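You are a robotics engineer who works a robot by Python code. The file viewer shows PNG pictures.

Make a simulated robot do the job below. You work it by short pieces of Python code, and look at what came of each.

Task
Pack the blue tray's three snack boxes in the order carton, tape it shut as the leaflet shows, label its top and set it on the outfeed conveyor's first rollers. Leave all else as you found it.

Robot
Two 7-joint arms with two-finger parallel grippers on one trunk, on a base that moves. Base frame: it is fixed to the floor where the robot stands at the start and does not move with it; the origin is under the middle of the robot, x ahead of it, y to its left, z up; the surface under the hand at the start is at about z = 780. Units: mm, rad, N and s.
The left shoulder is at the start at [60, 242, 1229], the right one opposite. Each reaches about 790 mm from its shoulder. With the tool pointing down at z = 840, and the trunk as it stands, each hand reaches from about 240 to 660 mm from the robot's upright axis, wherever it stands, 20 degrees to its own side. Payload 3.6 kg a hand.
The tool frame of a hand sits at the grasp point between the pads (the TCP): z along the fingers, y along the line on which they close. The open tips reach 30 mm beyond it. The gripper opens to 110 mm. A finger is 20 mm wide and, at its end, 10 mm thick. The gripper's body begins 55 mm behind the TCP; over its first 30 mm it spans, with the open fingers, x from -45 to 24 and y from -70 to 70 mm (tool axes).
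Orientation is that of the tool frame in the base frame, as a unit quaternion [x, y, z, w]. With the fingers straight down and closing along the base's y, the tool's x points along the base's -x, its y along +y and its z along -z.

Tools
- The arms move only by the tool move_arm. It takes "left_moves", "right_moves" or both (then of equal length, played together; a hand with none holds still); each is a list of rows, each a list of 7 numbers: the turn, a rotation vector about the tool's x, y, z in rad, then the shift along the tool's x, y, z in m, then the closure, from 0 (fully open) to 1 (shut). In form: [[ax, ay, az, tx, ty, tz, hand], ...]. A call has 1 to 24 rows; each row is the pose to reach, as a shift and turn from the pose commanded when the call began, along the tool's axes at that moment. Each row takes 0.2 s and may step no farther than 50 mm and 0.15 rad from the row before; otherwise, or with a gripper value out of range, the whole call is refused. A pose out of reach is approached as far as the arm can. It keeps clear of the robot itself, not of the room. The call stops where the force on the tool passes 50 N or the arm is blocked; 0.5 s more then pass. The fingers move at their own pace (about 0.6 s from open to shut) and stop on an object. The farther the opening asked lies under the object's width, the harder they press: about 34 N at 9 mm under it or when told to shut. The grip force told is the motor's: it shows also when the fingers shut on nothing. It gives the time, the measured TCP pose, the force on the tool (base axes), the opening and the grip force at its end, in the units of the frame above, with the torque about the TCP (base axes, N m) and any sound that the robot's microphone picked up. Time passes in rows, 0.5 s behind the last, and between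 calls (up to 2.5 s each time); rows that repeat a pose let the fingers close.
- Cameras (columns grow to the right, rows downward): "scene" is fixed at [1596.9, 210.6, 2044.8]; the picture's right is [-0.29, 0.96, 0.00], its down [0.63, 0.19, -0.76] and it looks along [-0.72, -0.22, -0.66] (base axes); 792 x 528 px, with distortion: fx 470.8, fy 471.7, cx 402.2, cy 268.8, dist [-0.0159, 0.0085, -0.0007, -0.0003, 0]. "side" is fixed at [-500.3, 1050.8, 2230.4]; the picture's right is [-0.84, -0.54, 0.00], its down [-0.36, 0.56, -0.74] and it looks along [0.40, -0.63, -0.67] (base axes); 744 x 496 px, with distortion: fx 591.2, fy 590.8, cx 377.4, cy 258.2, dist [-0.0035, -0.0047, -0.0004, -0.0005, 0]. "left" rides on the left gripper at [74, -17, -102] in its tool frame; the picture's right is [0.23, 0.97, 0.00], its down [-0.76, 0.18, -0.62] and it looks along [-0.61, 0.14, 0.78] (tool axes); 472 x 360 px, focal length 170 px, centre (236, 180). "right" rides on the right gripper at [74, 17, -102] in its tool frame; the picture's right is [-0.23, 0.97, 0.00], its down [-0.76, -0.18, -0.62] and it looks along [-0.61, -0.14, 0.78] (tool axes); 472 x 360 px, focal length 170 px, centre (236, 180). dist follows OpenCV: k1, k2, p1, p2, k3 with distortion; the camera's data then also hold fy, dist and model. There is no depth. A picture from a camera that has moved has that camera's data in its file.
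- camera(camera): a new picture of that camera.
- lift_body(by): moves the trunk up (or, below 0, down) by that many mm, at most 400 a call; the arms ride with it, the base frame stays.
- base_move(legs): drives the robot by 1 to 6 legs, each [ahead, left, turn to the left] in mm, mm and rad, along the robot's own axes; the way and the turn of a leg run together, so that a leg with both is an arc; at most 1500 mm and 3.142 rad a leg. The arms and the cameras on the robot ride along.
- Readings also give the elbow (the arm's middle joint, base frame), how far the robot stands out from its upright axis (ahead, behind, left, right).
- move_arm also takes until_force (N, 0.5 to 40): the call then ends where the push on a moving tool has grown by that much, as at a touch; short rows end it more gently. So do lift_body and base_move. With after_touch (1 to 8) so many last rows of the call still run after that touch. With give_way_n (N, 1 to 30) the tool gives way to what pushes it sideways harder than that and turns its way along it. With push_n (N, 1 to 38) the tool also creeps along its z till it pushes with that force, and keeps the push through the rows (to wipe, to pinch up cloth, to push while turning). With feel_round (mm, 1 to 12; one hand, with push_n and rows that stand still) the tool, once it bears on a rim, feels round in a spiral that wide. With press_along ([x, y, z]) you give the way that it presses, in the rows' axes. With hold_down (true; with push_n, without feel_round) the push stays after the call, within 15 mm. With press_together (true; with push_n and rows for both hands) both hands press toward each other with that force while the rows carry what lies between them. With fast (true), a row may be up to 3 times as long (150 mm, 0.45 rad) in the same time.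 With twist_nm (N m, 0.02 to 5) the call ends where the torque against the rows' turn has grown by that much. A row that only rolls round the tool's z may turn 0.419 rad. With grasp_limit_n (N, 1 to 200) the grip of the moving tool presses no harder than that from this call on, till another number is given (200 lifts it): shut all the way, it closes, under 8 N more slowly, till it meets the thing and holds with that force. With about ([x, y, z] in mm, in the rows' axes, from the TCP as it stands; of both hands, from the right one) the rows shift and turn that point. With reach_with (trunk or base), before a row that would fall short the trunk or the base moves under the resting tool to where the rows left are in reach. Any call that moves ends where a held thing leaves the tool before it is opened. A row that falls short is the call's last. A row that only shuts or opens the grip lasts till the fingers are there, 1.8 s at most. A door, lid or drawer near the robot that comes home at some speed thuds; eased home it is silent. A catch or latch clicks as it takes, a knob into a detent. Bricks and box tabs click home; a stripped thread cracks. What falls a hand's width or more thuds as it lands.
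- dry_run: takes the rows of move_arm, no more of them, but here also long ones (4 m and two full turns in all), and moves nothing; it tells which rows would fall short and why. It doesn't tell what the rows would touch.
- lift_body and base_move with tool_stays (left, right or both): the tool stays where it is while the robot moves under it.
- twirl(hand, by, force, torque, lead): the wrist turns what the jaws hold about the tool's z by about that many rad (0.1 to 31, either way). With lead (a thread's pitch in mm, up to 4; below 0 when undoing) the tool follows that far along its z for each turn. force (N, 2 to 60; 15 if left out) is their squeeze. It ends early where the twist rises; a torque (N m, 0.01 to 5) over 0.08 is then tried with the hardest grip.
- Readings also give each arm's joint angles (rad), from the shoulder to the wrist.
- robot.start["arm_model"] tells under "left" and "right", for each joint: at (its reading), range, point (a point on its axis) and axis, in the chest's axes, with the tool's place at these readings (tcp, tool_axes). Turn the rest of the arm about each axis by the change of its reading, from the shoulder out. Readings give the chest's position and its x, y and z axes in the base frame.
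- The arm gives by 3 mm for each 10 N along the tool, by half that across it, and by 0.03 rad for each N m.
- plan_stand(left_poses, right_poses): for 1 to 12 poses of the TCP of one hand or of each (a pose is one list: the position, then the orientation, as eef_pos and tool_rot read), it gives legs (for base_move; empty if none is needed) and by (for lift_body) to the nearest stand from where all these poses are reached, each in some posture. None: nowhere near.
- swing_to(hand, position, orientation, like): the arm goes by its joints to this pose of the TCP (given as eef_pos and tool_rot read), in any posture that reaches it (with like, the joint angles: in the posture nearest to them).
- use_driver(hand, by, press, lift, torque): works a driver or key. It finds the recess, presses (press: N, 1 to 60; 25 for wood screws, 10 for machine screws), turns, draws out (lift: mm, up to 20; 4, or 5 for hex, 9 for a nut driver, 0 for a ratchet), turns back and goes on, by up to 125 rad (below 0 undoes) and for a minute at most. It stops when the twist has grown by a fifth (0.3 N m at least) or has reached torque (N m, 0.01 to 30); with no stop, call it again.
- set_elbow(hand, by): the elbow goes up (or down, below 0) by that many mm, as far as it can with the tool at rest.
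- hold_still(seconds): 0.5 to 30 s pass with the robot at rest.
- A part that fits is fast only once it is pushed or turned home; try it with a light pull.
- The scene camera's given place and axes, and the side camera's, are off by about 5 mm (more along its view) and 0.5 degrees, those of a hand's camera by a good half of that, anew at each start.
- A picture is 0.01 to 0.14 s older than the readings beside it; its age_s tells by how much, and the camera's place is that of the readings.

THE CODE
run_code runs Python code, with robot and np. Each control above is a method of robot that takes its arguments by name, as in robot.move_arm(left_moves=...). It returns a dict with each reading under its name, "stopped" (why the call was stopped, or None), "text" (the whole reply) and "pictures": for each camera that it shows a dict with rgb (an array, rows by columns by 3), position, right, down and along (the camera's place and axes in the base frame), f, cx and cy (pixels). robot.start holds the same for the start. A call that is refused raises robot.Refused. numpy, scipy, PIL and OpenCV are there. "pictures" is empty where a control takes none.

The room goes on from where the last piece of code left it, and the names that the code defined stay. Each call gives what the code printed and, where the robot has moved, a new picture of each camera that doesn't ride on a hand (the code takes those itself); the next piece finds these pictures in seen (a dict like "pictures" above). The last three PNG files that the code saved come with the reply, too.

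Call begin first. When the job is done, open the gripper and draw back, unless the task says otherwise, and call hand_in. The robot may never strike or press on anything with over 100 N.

Request:
begin()

```text
The code runs in /workdir/runs/start0.
clock: 0.0
left_eef_pos: [352.3, 336.1, 1044.8]
left_tool_rot: [-0.001, 1.0, 0.0, 0.0]
left_contact_force: [0.1, 0.4, -0.5]
left_ft_torque: [0.0, -0.04, 0.01]
left_grip_width: 109.9
left_grasp_force: 0.2
left_joint angles: [0.977, 1.299, -0.759, 2.269, 2.307, -2.225, 1.684]
left_elbow: [150.6, 537.0, 1179.7]
right_eef_pos: [474.9, 10.9, 1048.2]
right_tool_rot: [0.0, 1.0, -0.001, 0.0]
right_contact_force: [0.3, 0.5, 1.2]
right_ft_torque: [-0.04, 0.01, 0.0]
right_grip_width: 110.0
right_grasp_force: 0.1
right_joint angles: [1.723, 0.15, -1.59, 1.463, -2.14, 1.899, -2.44]
right_elbow: [371.7, -255.3, 1242.1]
trunk travel left (down, up): [-344.0, 419.0]
robot x, y, heading: [1.2, -0.9, -0.003]
stands out: [533.0, 280.0, 610.0, 317.0]
chest position: [40.8, 1.5, 1232.3]
chest axes: [[0.9938, 0.0, -0.1114], [0.0, 1.0, -0.0002], [0.1114, 0.0002, 0.9938]]
at 0 s; pictures: scene, side
```

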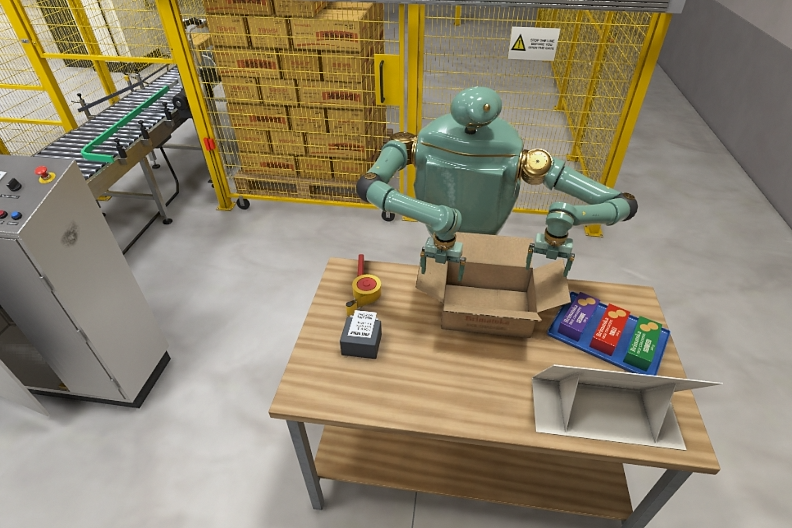

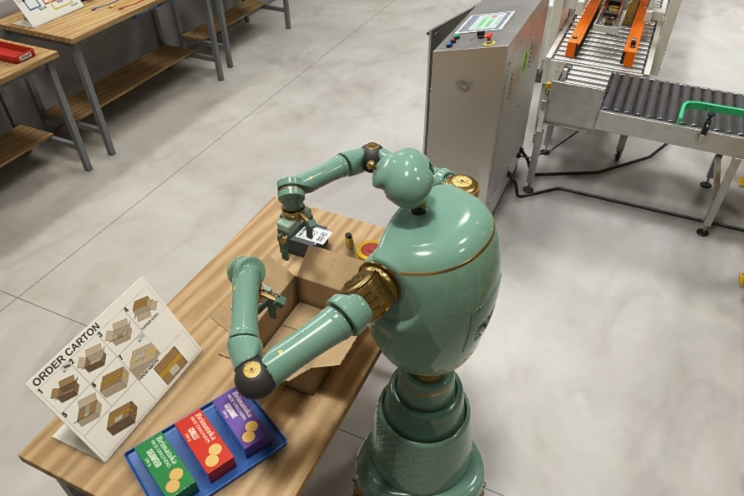

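```python
from PIL import Image
import cv2, os
print(robot.start.keys())
print(robot.start['arm_model'])
def save(p,name,scale=1,crop=None):
    im=Image.fromarray(p['rgb'])
    if crop: im=im.crop(crop)
    if scale!=1: im=im.resize((int(im.width*scale),int(im.height*scale)),Image.LANCZOS)
    im.save(name)
l=robot.camera(camera='left'); r=robot.camera(camera='right')
print(l['text'])
print({k:v for k,v in l['pictures']['left'].items() if k!='rgb'})
save(l['pictures']['left'],'l.png',2); save(r['pictures']['right'],'r.png',2)
save(robot.start['pictures']['side'],'s.png',4,(10,260,260,496))
print([m for m in dir(robot) if not m.startswith('_')])
```

```text
dict_keys(['stopped', 'text', 'clock', 'left_eef_pos', 'left_tool_rot', 'left_contact_force', 'left_ft_torque', 'left_grip_width', 'left_grasp_force', 'left_joint angles', 'left_elbow', 'right_eef_pos', 'right_tool_rot', 'right_contact_force', 'right_ft_torque', 'right_grip_width', 'right_grasp_force', 'right_joint angles', 'right_elbow', 'trunk travel left (down, up)', 'robot x, y, heading', 'stands out', 'chest position', 'chest axes', 'pictures', 'arm_model'])
{'left': {'at': [0.97756, 1.29905, -0.75887, 2.26858, 2.30767, -2.2246, 1.68354], 'range': [[-1.15192, 2.96706], [-0.40143, 2.56563], [-2.56563, 2.56563], [0.03491, 2.51327], [-2.86234, 2.86234], [-2.86234, 2.86234], [-3.00197, 3.00197]], 'point': [[19.4, 173.5, 0.2], [19.4, 241.5, 0.3], [40.2, 331.7, -13.8], [116.7, 536.7, -39.7], [193.8, 484.6, -13.5], [309.1, 335.7, 40.1], [315.3, 335.7, -14.6]], 'axis': [[0.0, -1.0, -0.0002], [0.5586, -0.0001, 0.8294], [-0.2227, -0.9633, 0.1498], [0.1953, -0.1946, -0.9612], [-0.5888, 0.7606, -0.2736], [-0.9111, 0.0965, 0.4007], [-0.1119, 0.0002, 0.9937]], 'slides': [False, False, False, False, False, False, False], 'tcp':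 [330.4, 335.6, -148.7], 'tool_axes': [[-0.9937, -0.0013, -0.1119], [-0.0012, 1.0, -0.0004], [0.1119, -0.0002, -0.9937]]}, 'right': {'at': [1.72316, 0.14957, -1.58982, 1.46206, -2.13908, 1.89962, -2.43962], 'range': [[-1.15192, 2.96706], [-0.40143, 2.56563], [-2.56563, 2.56563], [0.03491, 2.51327], [-2.86234, 2.86234], [-2.86234, 2.86234], [-3.00197, 3.00197]], 'point': [[19.4, -173.9, 0.2], [19.4, -241.9, 0.2], [110.9, -255.9, 14.3], [328.7, -259.6, 47.3], [380.1, -178.0, 53.5], [430.1, 11.3, 57.5], [436.2, 11.3, 2.8]], 'axis': [[0.0, -1.0, -0.0002], [0.1523, 0.0002, -0.9883], [0.9773, -0.1491, 0.1506], [-0.1495, 0.0187, 0.9886], [0.2553, 0.9666, 0.0204], [-0.4998, 0.6612, -0.5594], [0.1114, -0.0001, -0.9938]], 'slides': [False, False, False, False, False, False, False], 'tcp': [451.2, 11.3, -131.3], 'tool_axes': [[-0.9938, 0.0001, -0.1114], [0.0001, 1.0, -0.0001], [0.1114, -0.0001, -0.9938]]}}
taken
{'position': array([ 279. ,  317.3, 1144.6]), 'right': array([-0.2292,  0.9734, -0.0016]), 'down': array([0.7613, 0.1803, 0.6228]), 'along': array([ 0.6066,  0.1415, -0.7824]), 'f': 170.4, 'cx': 236.0, 'cy': 180.0, 'age_s': 0.029}
['Refused', 'start']
at 2 s; pictures: l.png, r.png, s.png
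```

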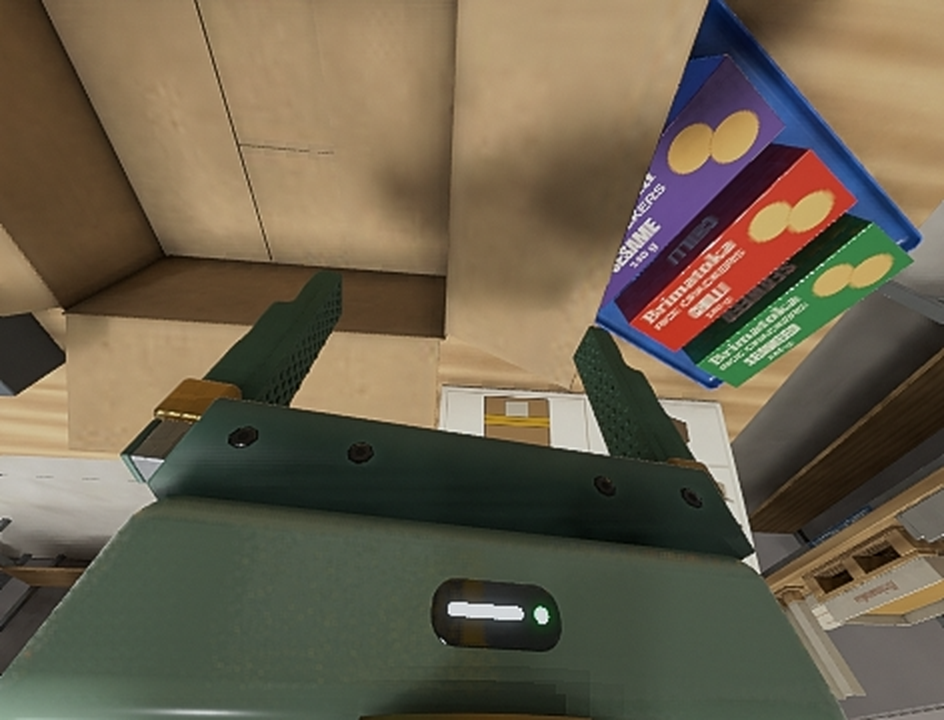

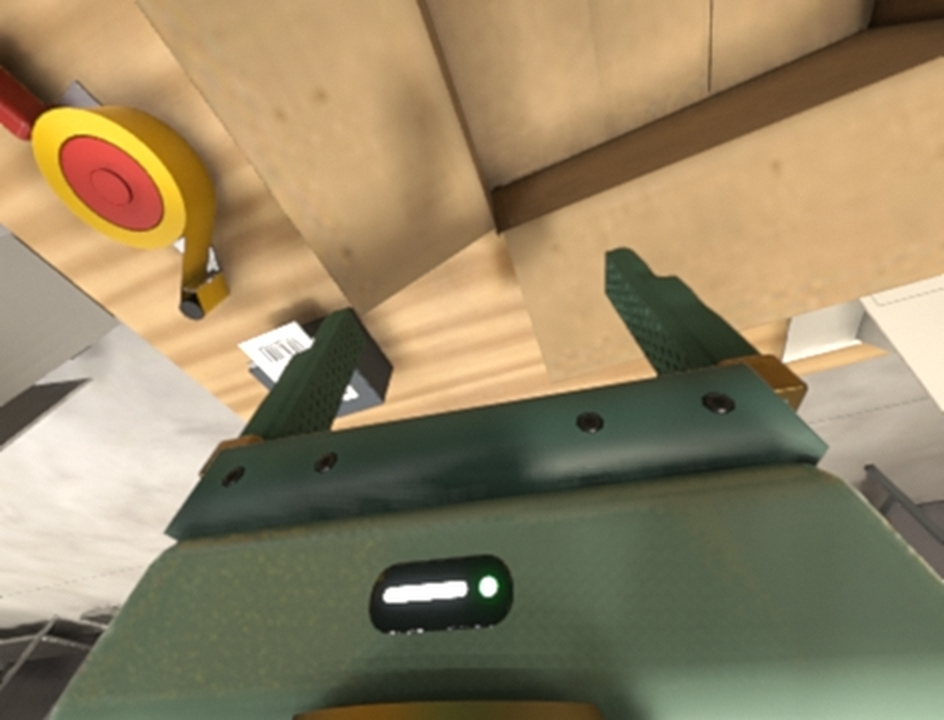

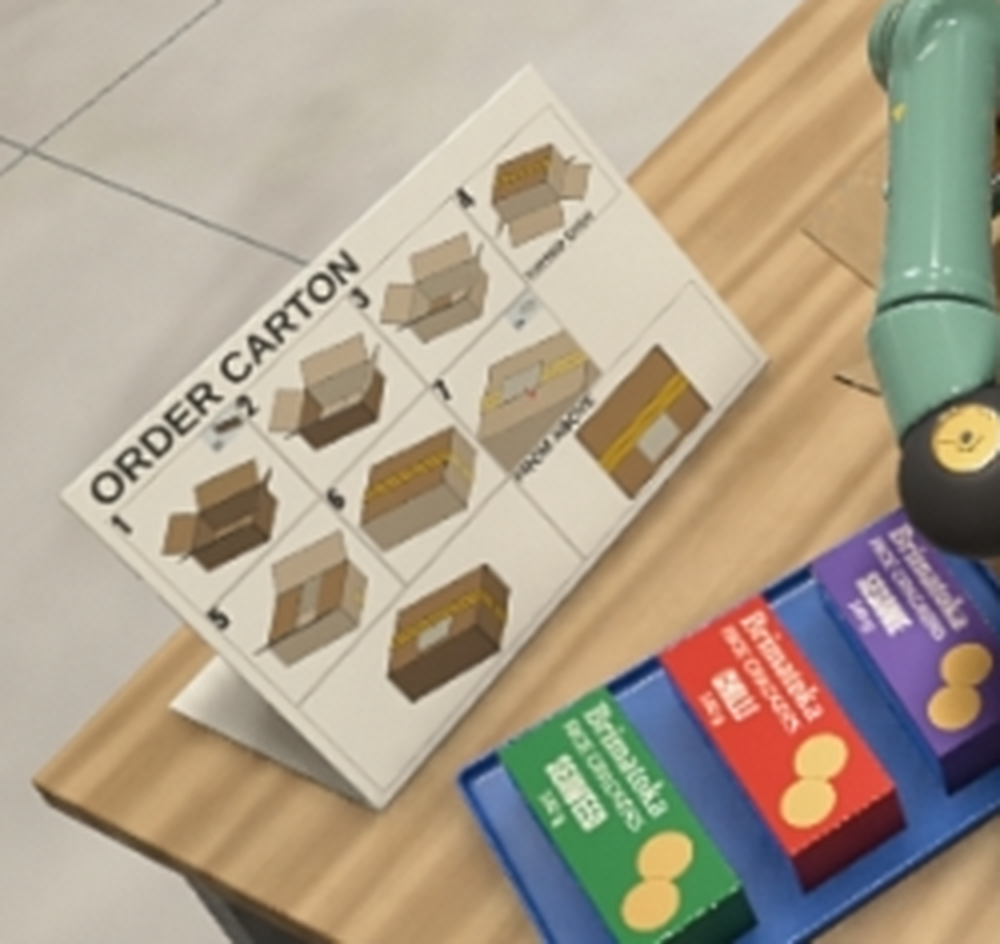

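```python
src = r'''
import numpy as np, cv2
from PIL import Image, ImageDraw
from scipy.spatial.transform import Rotation as Rot, Slerp
np.set_printoptions(precision=3,suppress=True,linewidth=160)
def A(*a): return np.array(a[0] if len(a)==1 else a,dtype=float)
def unit(v): v=np.array(v,float); return v/np.linalg.norm(v)
def camK(p):
    return np.array([[p['f'],0,p['cx']],[0,p.get('fy',p['f']),p['cy']],[0,0,1.]]), np.array(p.get('dist',[0,0,0,0,0]),float)
def camR(p): return np.array([p['right'],p['down'],p['along']],float)
def ray(p,u,v):
    K,D=camK(p)
    n=cv2.undistortPoints(np.array([[[u,v]]],float),K,D)[0,0]
    d=camR(p).T@np.array([n[0],n[1],1.]); return np.array(p['position'],float),unit(d)
def onz(p,u,v,z):
    o,d=ray(p,u,v); return o+d*(z-o[2])/d[2]
def onplane(p,u,v,p0,n):
    o,d=ray(p,u,v); return o+d*np.dot(A(p0)-o,n)/np.dot(d,n)
def proj(p,X):
    X=np.atleast_2d(np.array(X,float)); K,D=camK(p)
    c=(X-np.array(p['position']))@camR(p).T
    uv,_=cv2.projectPoints(c,np.zeros(3),np.zeros(3),K,D); return uv[:,0,:]
def tri(*obs):
    M=np.zeros((3,3)); b=np.zeros(3); rs=[]
    for p,u,v in obs:
        o,d=ray(p,u,v); P=np.eye(3)-np.outer(d,d); M+=P; b+=P@o; rs.append((o,P))
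    x=np.linalg.solve(M,b); return x,[round(float(np.linalg.norm(P@(x-o))),1) for o,P in rs]
def save(p,name,scale=1,crop=None,rot=0,pts=None,grid=0):
    im=Image.fromarray(p['rgb'])
    x0,y0=(crop[0],crop[1]) if crop else (0,0)
    if crop: im=im.crop(crop)
    w,h=im.width,im.height
    if scale!=1: im=im.resize((int(im.width*scale),int(im.height*scale)),Image.BICUBIC)
    d=ImageDraw.Draw(im)
    if grid:
        for x in range((x0//grid+1)*grid,x0+w,grid):
            X=(x-x0+.5)*scale; d.line([X,0,X,8],fill=(255,0,255)); d.text((X+2,8),str(x),fill=(255,0,255))
            for y in range((y0//grid+1)*grid,y0+h,grid):
                Y=(y-y0+.5)*scale; d.ellipse([X-1,Y-1,X+1,Y+1],fill=(255,0,255))
        for y in range((y0//grid+1)*grid,y0+h,grid):
            Y=(y-y0+.5)*scale; d.line([0,Y,8,Y],fill=(255,0,255)); d.text((10,Y-5),str(y),fill=(255,0,255))
    if pts is not None:
        for i,(u,v) in enumerate(proj(p,pts)):
            X=(u-x0+.5)*scale;Y=(v-y0+.5)*scale
            d.line([X-4,Y,X+4,Y],fill=(0,255,255)); d.line([X,Y-4,X,Y+4],fill=(0,255,255)); d.text((X+4,Y+2),str(i),fill=(0,255,255))
    if rot: im=im.rotate(rot,expand=True)
    im.save(name)
def ortho(p,name,o,ex,ey,w,h,s=2.,grid=0):
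    # picture of a plane: origin o at top left, ex right, ey down, w x h mm
    xs=(np.arange(int(w*s))+.5)/s; ys=(np.arange(int(h*s))+.5)/s
    G=A(o)[None,None]+xs[None,:,None]*A(ex)[None,None]+ys[:,None,None]*A(ey)[None,None]
    c=(G-np.array(p['position']))@camR(p).T
    K,D=camK(p); z=np.maximum(c[...,2],1e-3); x=c[...,0]/z; y=c[...,1]/z; r2=x*x+y*y
    k=1+D[0]*r2+D[1]*r2*r2
    xd=x*k+2*D[2]*x*y+D[3]*(r2+2*x*x); yd=y*k+D[2]*(r2+2*y*y)+2*D[3]*x*y
    im=cv2.remap(p['rgb'],(K[0,0]*xd+K[0,2]).astype('f4'),(K[1,1]*yd+K[1,2]).astype('f4'),cv2.INTER_CUBIC)
    if name: Image.fromarray(im).save(name)
    return im
def top(p,name,x0,x1,y0,y1,z,s=2.,grid=50):
    # seen from above: base x up, base y to the left
    im=Image.fromarray(ortho(p,None,[x1,y1,z],[0,-1,0],[-1,0,0],y1-y0,x1-x0,s)); d=ImageDraw.Draw(im)
    if grid:
        xs=range(int(np.ceil(x0/grid)*grid),int(x1)+1,grid); ys=range(int(np.ceil(y0/grid)*grid),int(y1)+1,grid)
        for x in xs:
            d.text((2,(x1-x)*s-5),str(x),fill=(255,0,255))
            for y in ys:
                X=(y1-y)*s;Y=(x1-x)*s; d.line([X-3,Y,X+3,Y],fill=(255,0,255)); d.line([X,Y-3,X,Y+3],fill=(255,0,255))
        for y in ys: d.text(((y1-y)*s-8,2),str(y),fill=(255,0,255))
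    if name: im.save(name)
    return im
'''
open('/workdir/h1.py','w').write(src); exec(src)
S0=robot.start['pictures']['scene']; D0=robot.start['pictures']['side']
print({k:v for k,v in S0.items() if k!='rgb'})
L0=l['pictures']['left']; R0=r['pictures']['right']
for n,(u,v) in dict(t1=(330,258),t2=(654,288),t3=(719,468),t4=(271,411)).items(): print(n,onz(S0,u,v,780))
print(tri((S0,722,383),(D0,25,384)),tri((S0,533,377),(D0,142,276)))
print(onz(D0,105,462,780),onz(D0,202,350,780))
save(S0,'a.png',3,(320,220,730,470),grid=20)
top(S0,'b.png',200,1000,-500,900,780,0.9,100)
```

```text
{'position': array([1596.9,  210.6, 2044.8]), 'right': array([-0.287,  0.958,  0.   ]), 'down': array([ 0.628,  0.188, -0.755]), 'along': array([-0.724, -0.217, -0.655]), 'f': 470.8, 'cx': 402.2, 'cy': 268.8, 'fy': 471.7, 'dist': array([-0.016,  0.009, -0.001, -0.   ,  0.   ]), 'model': 'radial', 'age_s': 0.06}
t1 [ 221.105 -519.682  780.   ]
t2 [ 26.282 773.088 780.   ]
t3 [754.023 874.458 780.   ]
t4 [ 947.708 -401.663  780.   ]
(array([ 685.299,  786.462, 1046.69 ]), [0.4, 0.4]) (array([ 781.652,  339.219, 1011.308]), [14.0, 14.0])
[544.314 763.192 780.   ] [603.742 348.728 780.   ]
at 2 s; pictures: a.png, b.png
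```

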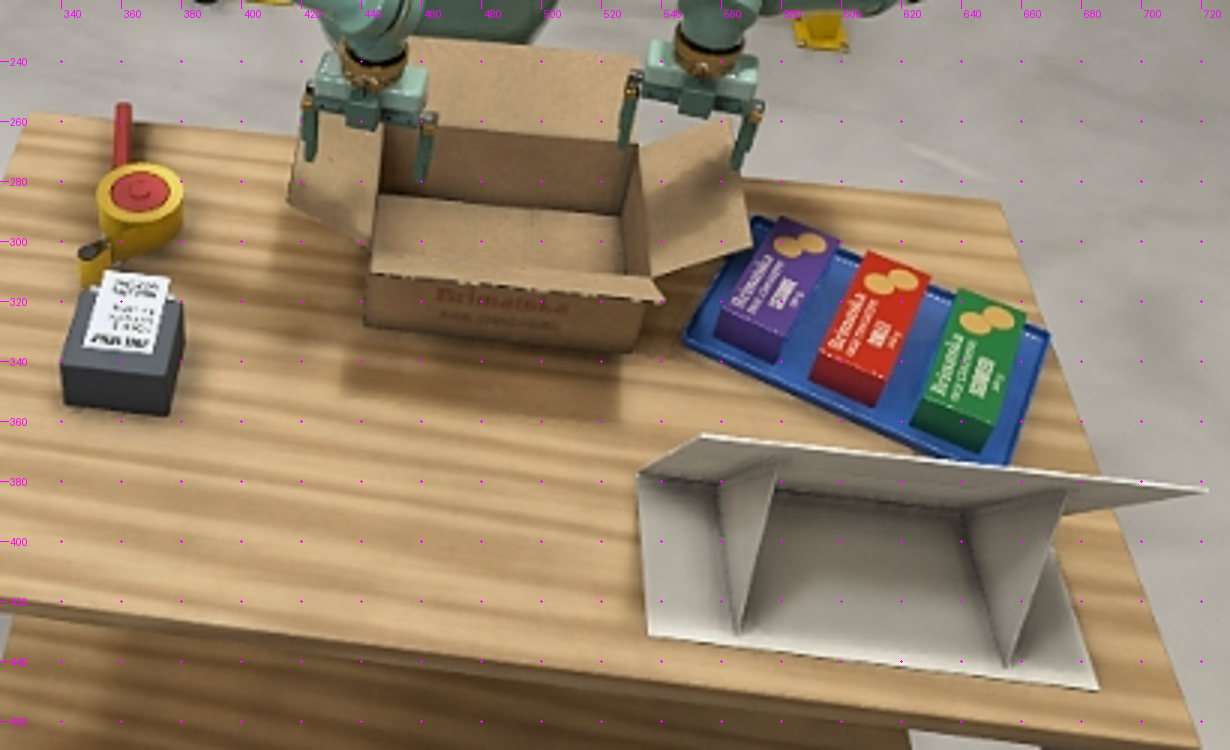

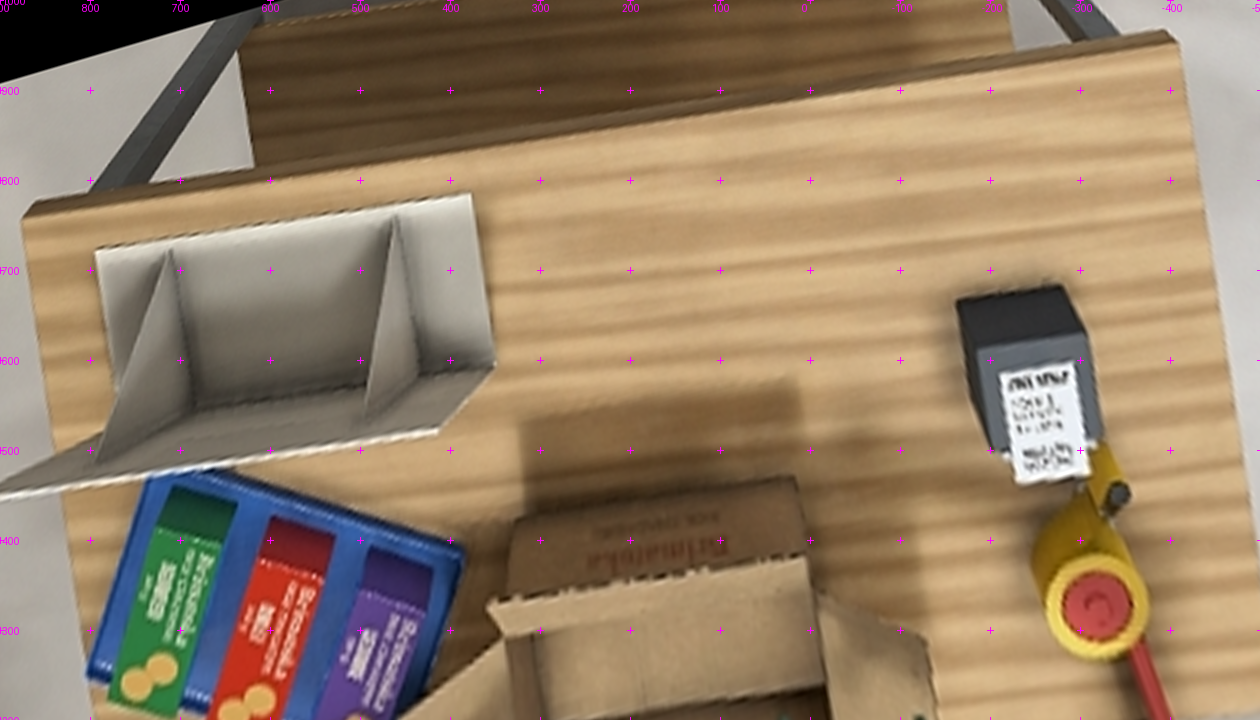

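```python
src = r'''
ST=dict(robot.start)
GR={'left':0.,'right':0.}
def upd(r):
    for k,v in r.items():
        if k not in('pictures',): ST[k]=v
    return r
def pos(h): return np.array(ST[h+'_eef_pos'],float)
def rot(h): return Rot.from_quat(ST[h+'_tool_rot']).as_matrix()
def quat(R): return Rot.from_matrix(R).as_quat().tolist()
def frame(z,y):
    z=unit(z); y=A(y); y=unit(y-z*np.dot(y,z)); return np.column_stack([np.cross(y,z),y,z])
def Rz(a): return Rot.from_euler('z',a,degrees=True).as_matrix()
def Ra(ax,a): return Rot.from_rotvec(unit(ax)*np.radians(a)).as_matrix()
DOWN=frame([0,0,-1],[0,1,0])
def clos(w): return float(np.clip(1-w/110.,0,1))
def rep(r,hs=('left','right')):
    if isinstance(hs,str): hs=(hs,)
    for h in hs:
        print(h[0].upper(),'p',A(r[h+'_eef_pos']),'F',A(r[h+'_contact_force']),'T',A(r[h+'_ft_torque']),'w',r[h+'_grip_width'],'g',r[h+'_grasp_force'],'el',A(r[h+'_elbow']))
    if r.get('stopped'): print('  STOPPED:',r['stopped'])
    for ln in r['text'].split('\n'):
        k=ln.split(':')[0]
        if not (k.startswith(('left_','right_')) or k in('clock','trunk travel left (down, up)','robot x, y, heading','stands out','chest position','chest axes')): print('  >',ln)
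def interp(p0,R0,way,step=40,astep=0.12):
    # way: list of (p,R,g) ; gives dense list
    out=[]; p=A(p0);R=R0
    for (q,Q,g) in way:
        q=p if q is None else A(q); Q=R if Q is None else Q
        rv=Rot.from_matrix(R.T@Q).as_rotvec()
        n=max(1,int(np.ceil(max(np.linalg.norm(q-p)/step,np.linalg.norm(rv)/astep)-1e-6)))
        for i in range(1,n+1): out.append((p+(q-p)*i/n,R@Rot.from_rotvec(rv*i/n).as_matrix(),g))
        p,R=q,Q
    return out
def torows(h,dense):
    p0,R0=pos(h),rot(h); rows=[]
    for p,R,g in dense:
        rows.append(list(map(float,Rot.from_matrix(R0.T@R).as_rotvec()))+list(map(float,R0.T@(p-p0)/1000))+[float(GR[h] if g is None else g)])
    return rows
def play(dl=None,dr=None,quiet=False,**kw):
    n=max(len(dl or []),len(dr or []))
    if dl: dl=dl+[dl[-1]]*(n-len(dl))
    if dr: dr=dr+[dr[-1]]*(n-len(dr))
    i=0
    while i<n:
        a={}
        if dl: a['left_moves']=torows('left',dl[i:i+24])
        if dr: a['right_moves']=torows('right',dr[i:i+24])
        r=upd(robot.move_arm(**a,**kw))
        if dl: GR['left']=a['left_moves'][-1][6]
        if dr: GR['right']=a['right_moves'][-1][6]
        i+=24
        if r.get('stopped'): break
    if not quiet or r.get('stopped'): rep(r,[h for h,d in(('left',dl),('right',dr)) if d])
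    return r
def path(h,way,step=40,astep=0.12,**kw):
    d=interp(pos(h),rot(h),way,step,astep)
    return play(**{'dl' if h=='left' else 'dr':d},**kw)
def go(h,p=None,R=None,g=None,**kw): return path(h,[(p,R,g)],**kw)
def grip(h,w,n=3,**kw): return path(h,[(None,None,clos(w))]*n,**kw)
def dry(h,way):
    p,R=pos(h),rot(h); d=[]
    for q,Q,g in way:
        p=p if q is None else A(q); R=R if Q is None else Q; d.append((p,R,g))
    r=robot.dry_run(**{h+'_moves':torows(h,d)}); print('dry:',r['text']); return r
def cam(c): return robot.camera(camera=c)['pictures'][c]
def still(t=0.5,hs=('left','right')):
    r=upd(robot.hold_still(seconds=t)); rep(r,hs); return r
CAMP={'left':A(74,-17,-102),'right':A(74,17,-102)}
'''
open('/workdir/h2.py','w').write(src); exec(src)
lf_o=A(544,763,780); lf_x=unit([60,-414,0]); lf_u=unit([141,23,267]); lf_n=np.cross(lf_x,lf_u); print(lf_n)
c=lf_o+lf_x*210+lf_u*150
Rl=Rz(8)@Ra([0,1,0],-45)@DOWN
print(Rl)
cp=c+lf_n*260
tp=cp-Rl@CAMP['left']; print(cp,tp)
dry('left',[(A(380,480,1100),Rl,None),(tp,Rl,None)])
```

```text
[-0.873 -0.126  0.472]
[[-0.7   -0.139  0.7  ]
 [-0.098  0.99   0.098]
 [-0.707  0.    -0.707]]
[ 417.088  533.684 1034.901] [ 537.962  567.838 1015.102]
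dry: every row is in reach
at 4 s; pictures: scene, side
```

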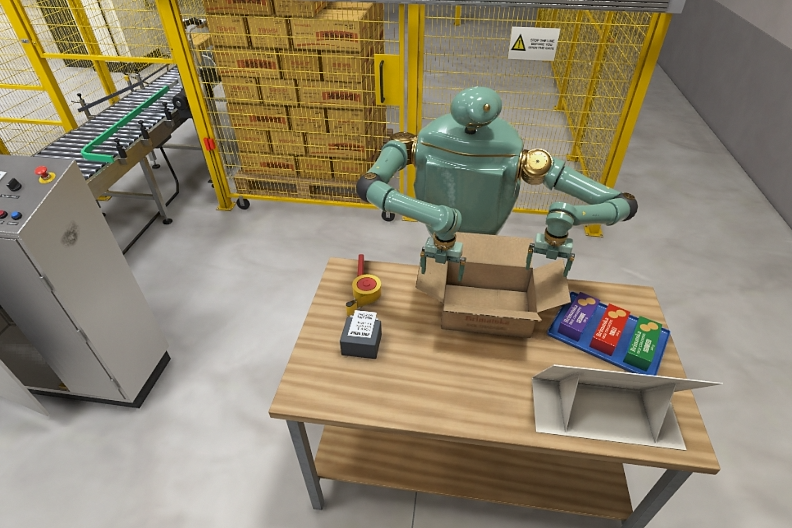

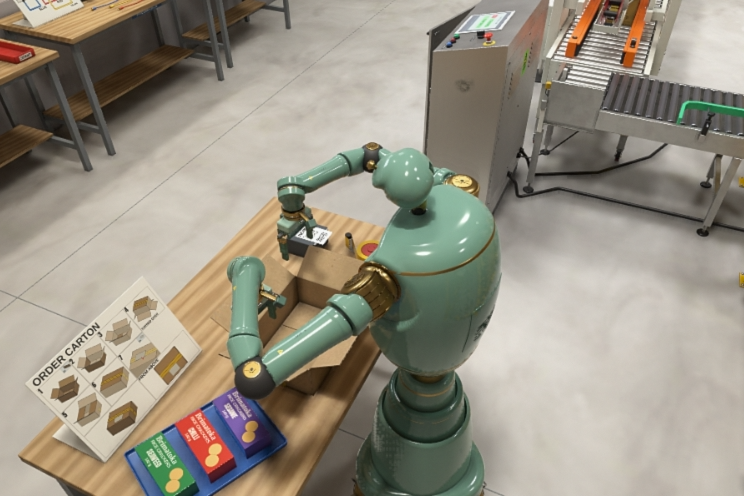

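```python
path('left',[(A(400,480,1090),Rl,None),(tp,Rl,None)])
P=cam('left'); LF1=P
save(P,'a.png',2.5,rot=180)
ortho(P,'b.png',lf_o+lf_u*320-lf_x*20,lf_x,-lf_u,460,340,2.5)
```

```text
L p [ 537.7  566.5 1015.9] F [-0.5  0.3  0.2] T [-0.01  0.02  0.  ] w 109.9 g 0.1 el [ 117.4  546.8 1192.2]
  > left joints allow a turn about the tool's z of: [3.491, -2.443]
at 9 s; pictures: scene, side, a.png, b.png
```

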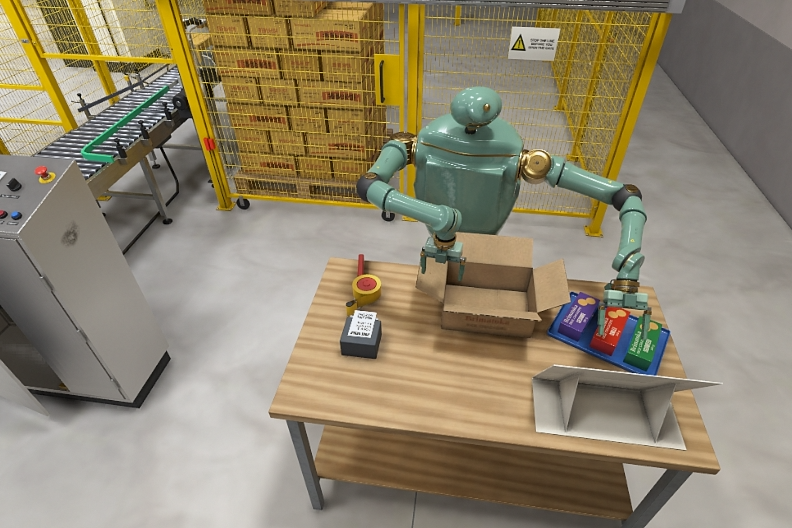

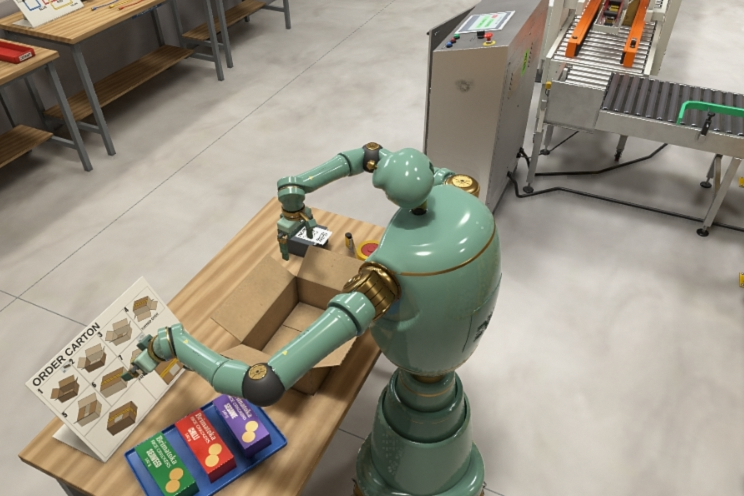

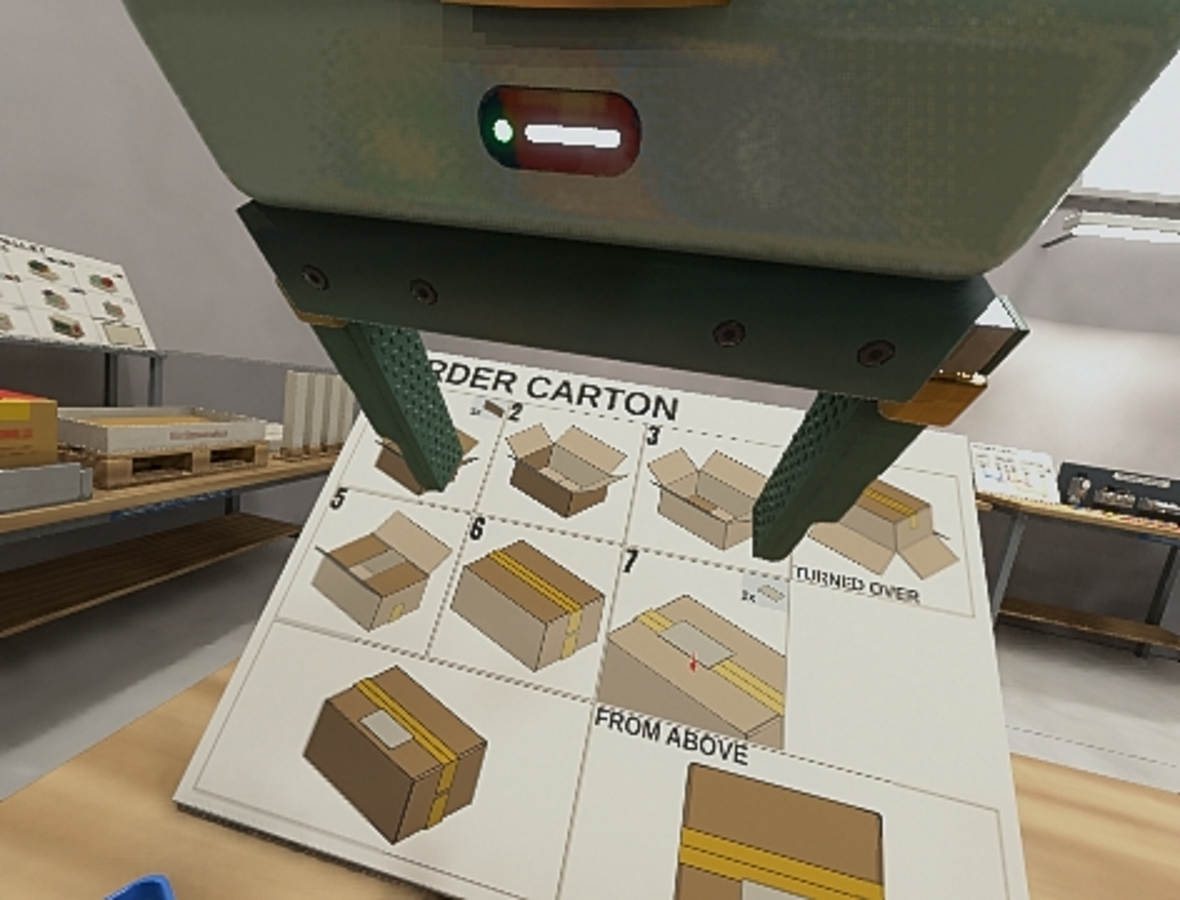

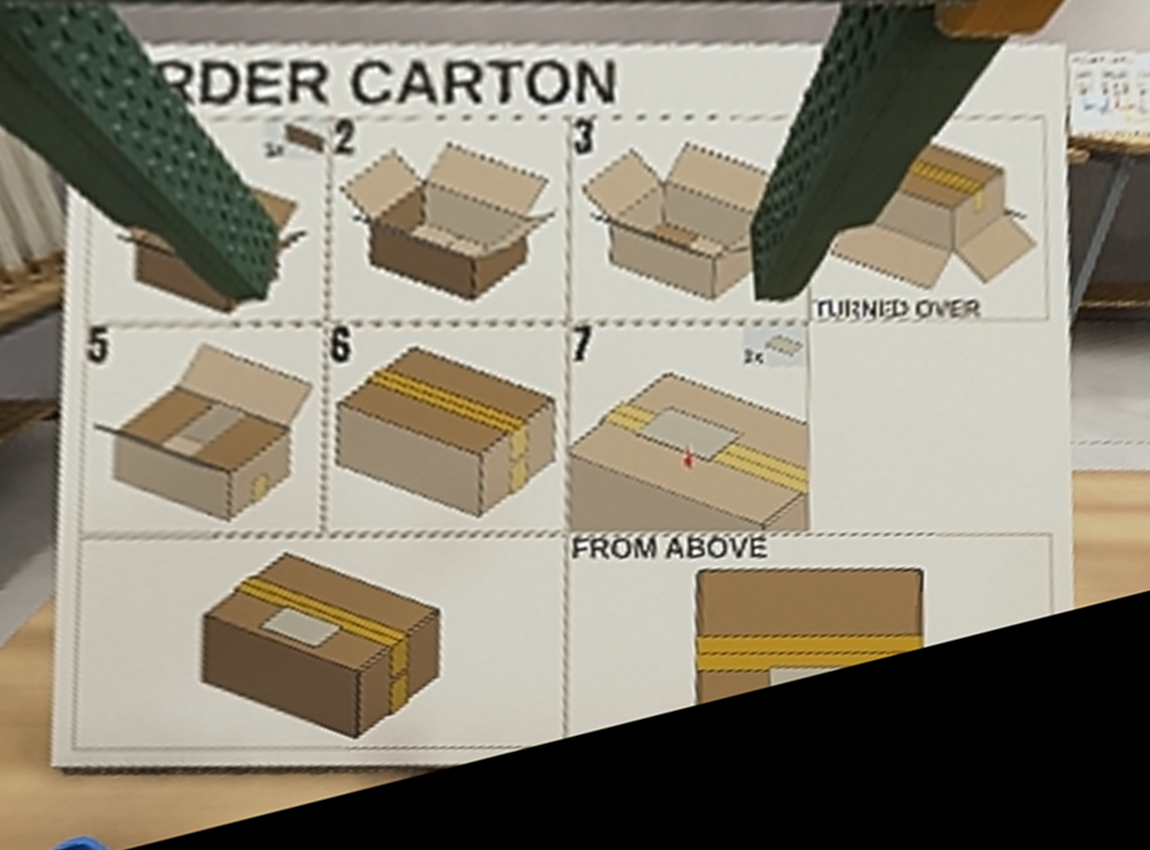

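```python
Rl2=Rz(8)@Ra([0,1,0],-30)@DOWN
cp=lf_o+lf_x*290+lf_u*110+lf_n*200
tp=cp-Rl2@CAMP['left']; print(cp,tp, np.dot(tp-lf_o,lf_n))
go('left',tp,Rl2)
P=cam('left'); LF2=P
ortho(P,'a.png',lf_o+lf_u*320-lf_x*20,lf_x,-lf_u,460,340,2.5)
cp=lf_o+lf_x*290+lf_u*270+lf_n*200
tp=cp-Rl@CAMP['left']; print(cp,tp, np.dot(tp-lf_o,lf_n))
go('left',tp,Rl)
P=cam('left'); LF3=P
ortho(P,'b.png',lf_o+lf_u*320-lf_x*20,lf_x,-lf_u,460,340,2.5)
cp=lf_o+lf_x*110+lf_u*290+lf_n*200
tp=cp-Rl@CAMP['left']; print(cp,tp, np.dot(tp-lf_o,lf_n))
go('left',tp,Rl)
P=cam('left'); LF4=P
ortho(P,'c.png',lf_o+lf_u*320-lf_x*20,lf_x,-lf_u,460,340,2.5)
```

```text
[462.293 459.061 971.33 ] [573.893 491.912 919.995] 74.23453204547789
L p [574.2 492.3 920.3] F [ 0.9 -0.6 -0.5] T [-0.03  0.01  0.02] w 109.9 g 0.1 el [ 196.9  506.1 1134.4]
  > left joints allow a turn about the tool's z of: [3.665, -2.269]
[ 536.793  471.213 1112.404] [ 657.667  505.368 1092.605] 80.85291531624233
L p [ 658.5  506.1 1090.7] F [-0.6 -0.1  1.4] T [ 0.03 -0.01 -0.03] w 109.9 g 0.1 el [ 242.   488.9 1168.1]
  > left joints allow a turn about the tool's z of: [3.491, -2.443]
[ 520.289  650.871 1130.039] [ 641.162  685.026 1110.24 ] 80.85291531624225
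L p [ 642.1  662.9 1111. ] F [-0.3  0.3  0.6] T [0.01 0.   0.  ] w 109.9 g 0.2 el [ 296.3  447.6 1240.6]
  > left hand out of reach, approached as far as the arm can: row 5 (row 5: the arm is stretched; short by 22.0 mm and 0.0 rad)
  > left joints allow a turn about the tool's z of: [2.793, -3.316]
at 18 s; pictures: scene, side, a.png, b.png, c.png
```

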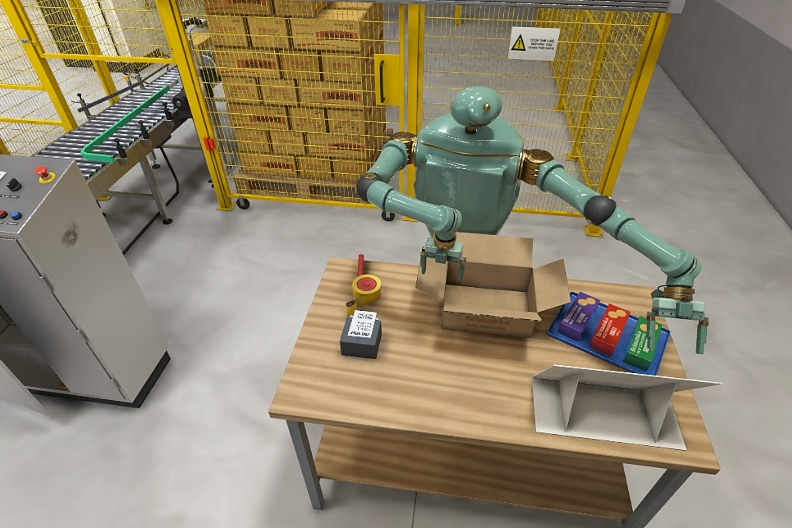

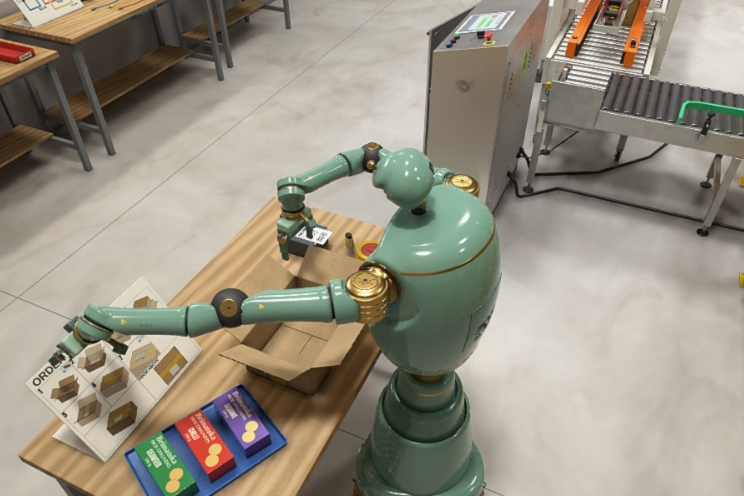

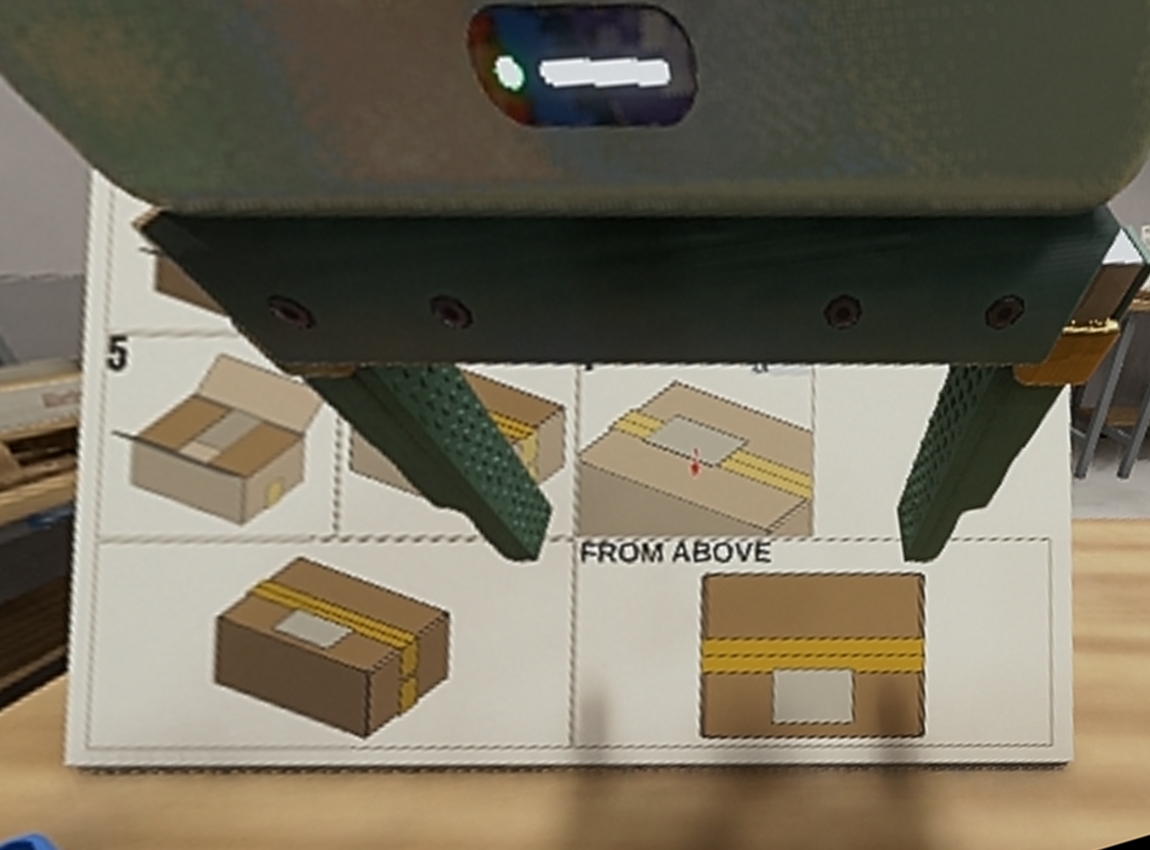

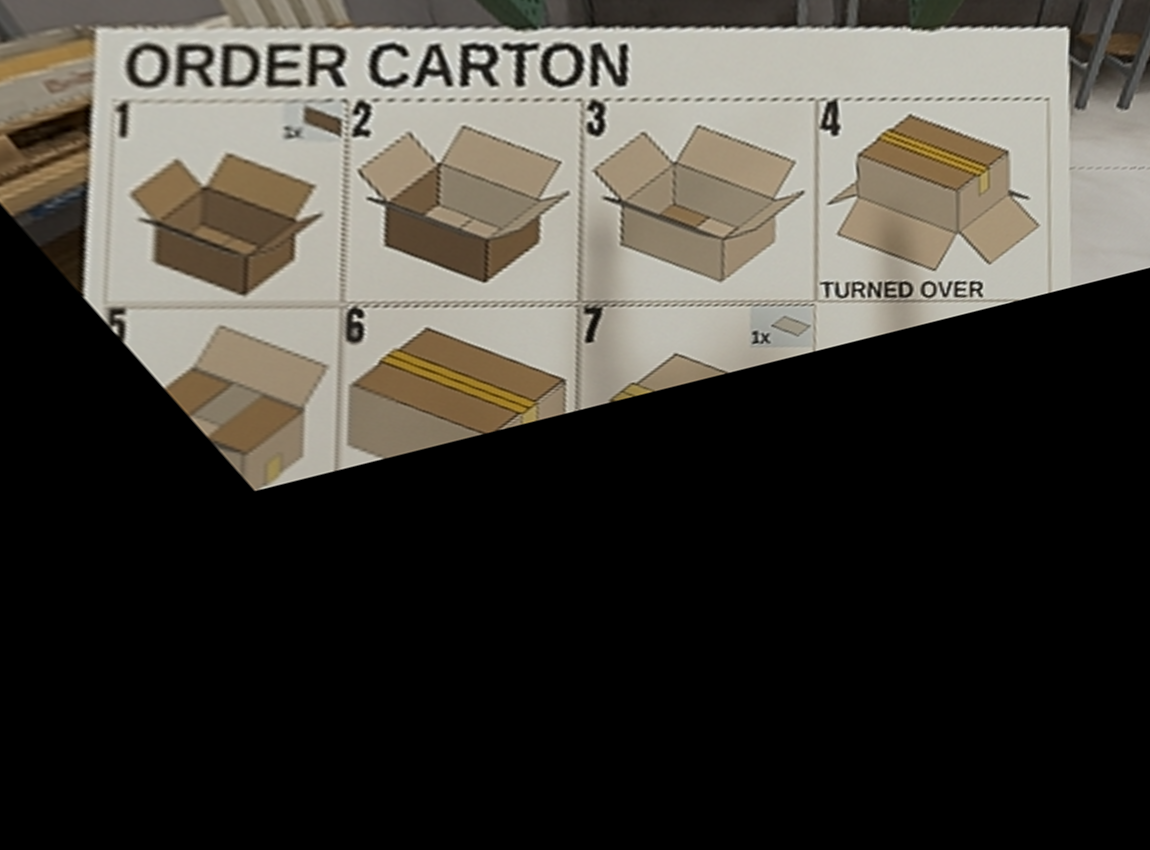

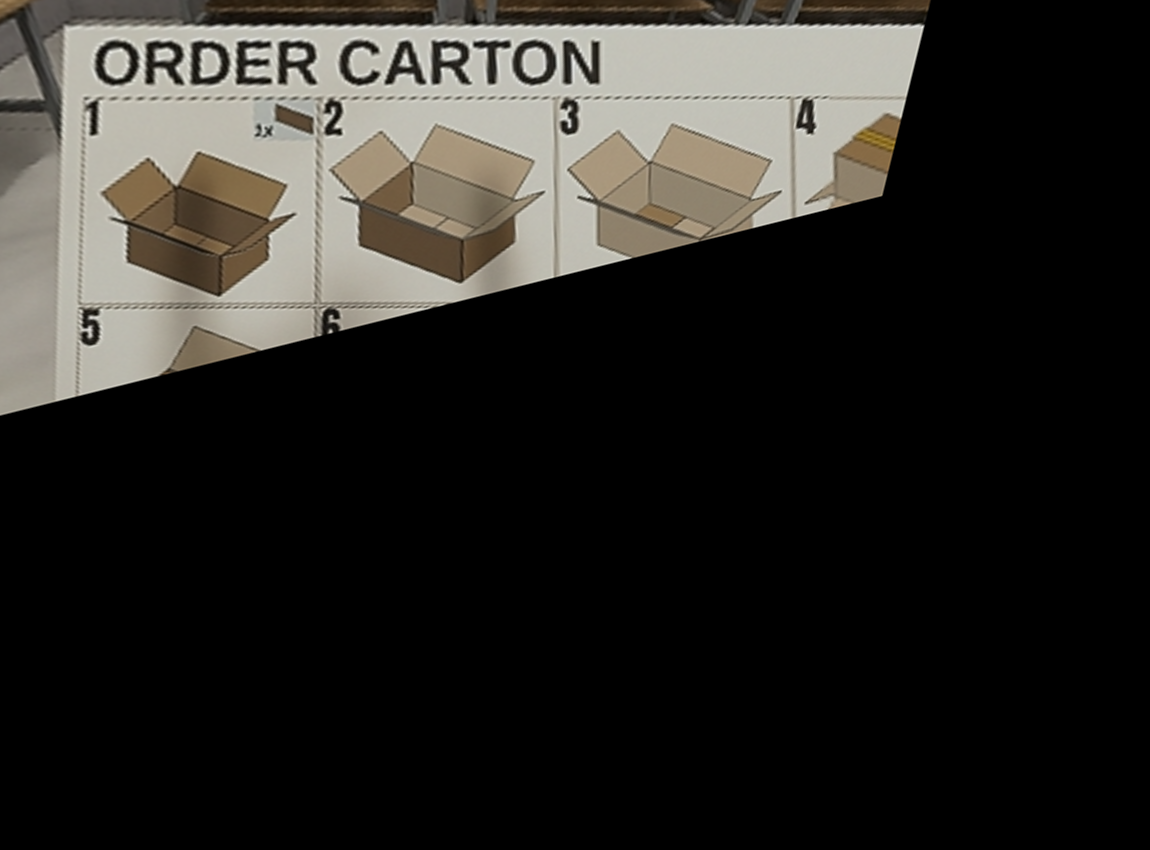

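```python
D1=seen['side']
save(D1,'a.png',6,(195,230,395,410),grid=20)
# look at the left end wall of the carton with the left camera
Rv=Rz(-75)@Ra([0,1,0],-20)@DOWN
dry('left',[(A(450,600,1110),Rl,None),(A(330,560,1020),Rv,None)])
```

```text
dry: every row is in reach
at 20 s; pictures: scene, side, a.png
```

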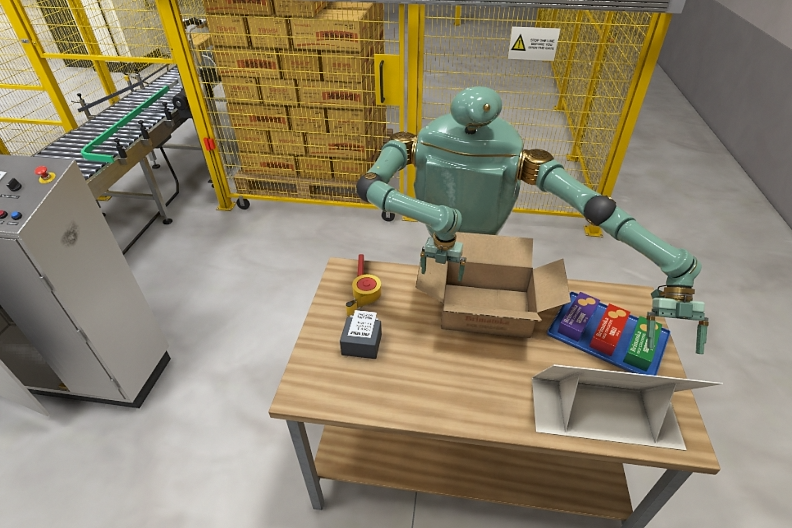

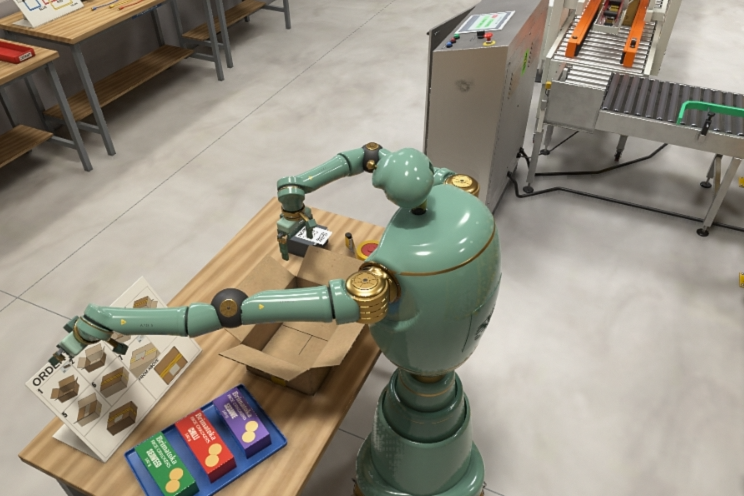

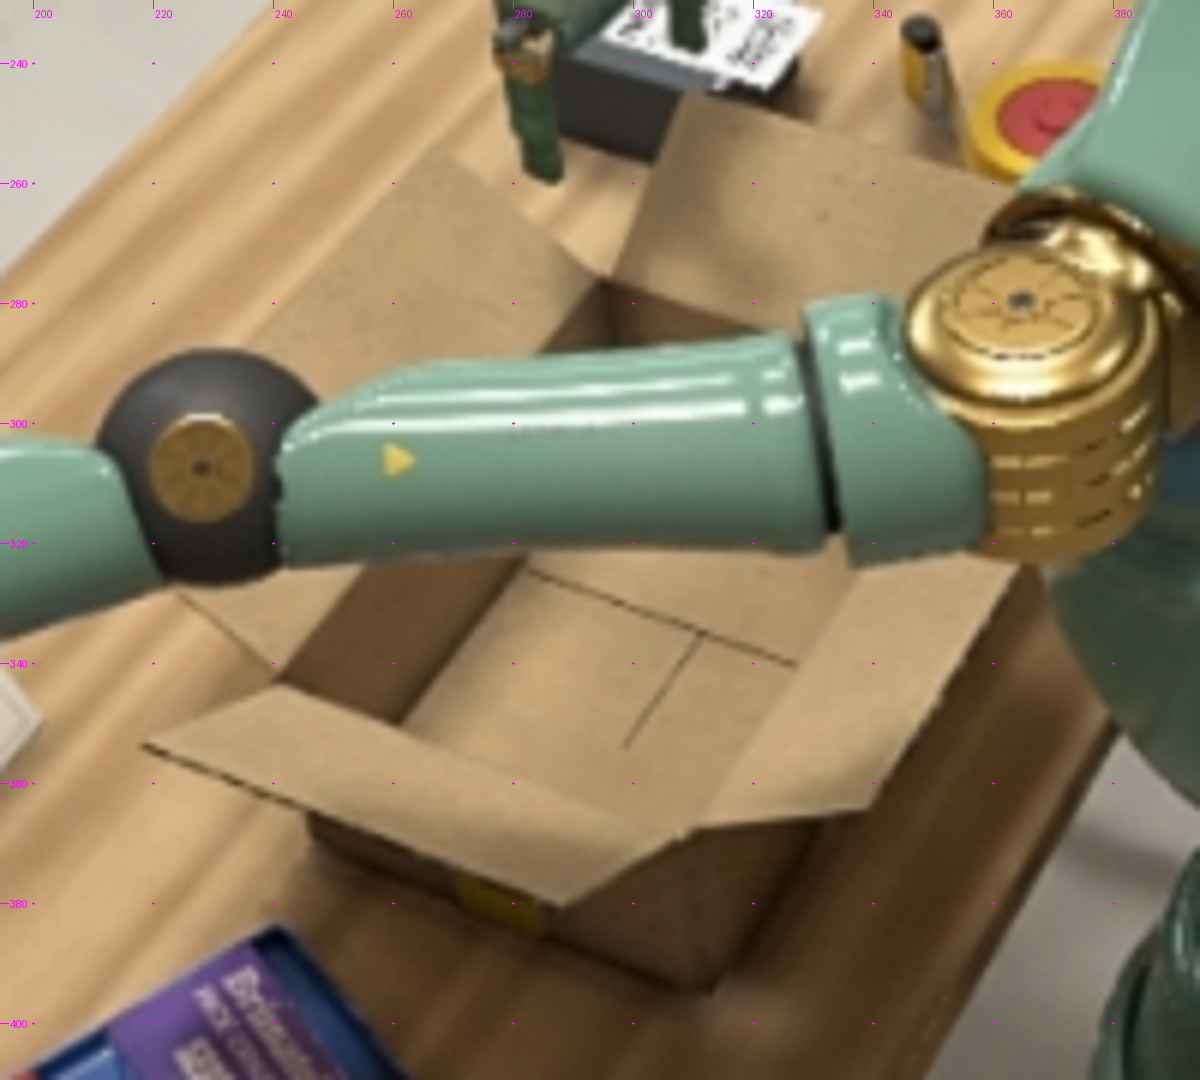

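```python
Rb=Ra([0,1,0],15)@DOWN
path('left',[(A(450,600,1110),Rl,None),(A(330,580,1030),Rb,None)])
TR1=cam('left')
path('right',[(A(450,-150,1060),DOWN,None),(A(420,-280,1020),Rb,None)])
TG1=cam('right')
save(TR1,'a.png',2.5,grid=20); save(TG1,'b.png',2.5,grid=20)
```

```text
L p [ 329.3  581.  1029.8] F [-0.1 -0.8 -1. ] T [-0.02  0.01 -0.02] w 109.9 g 0.0 el [  88.7  554.2 1226.7]
  > left joints allow a turn about the tool's z of: [3.84, -2.094]
R p [ 421.7 -278.9 1020.7] F [1.5 0.3 0.3] T [0.02 0.05 0.  ] w 110.0 g 0.1 el [ 263. -480. 1241.]
  > right joints allow a turn about the tool's z of: [6.283, 0.0]
at 29 s; pictures: scene, side, a.png, b.png
```

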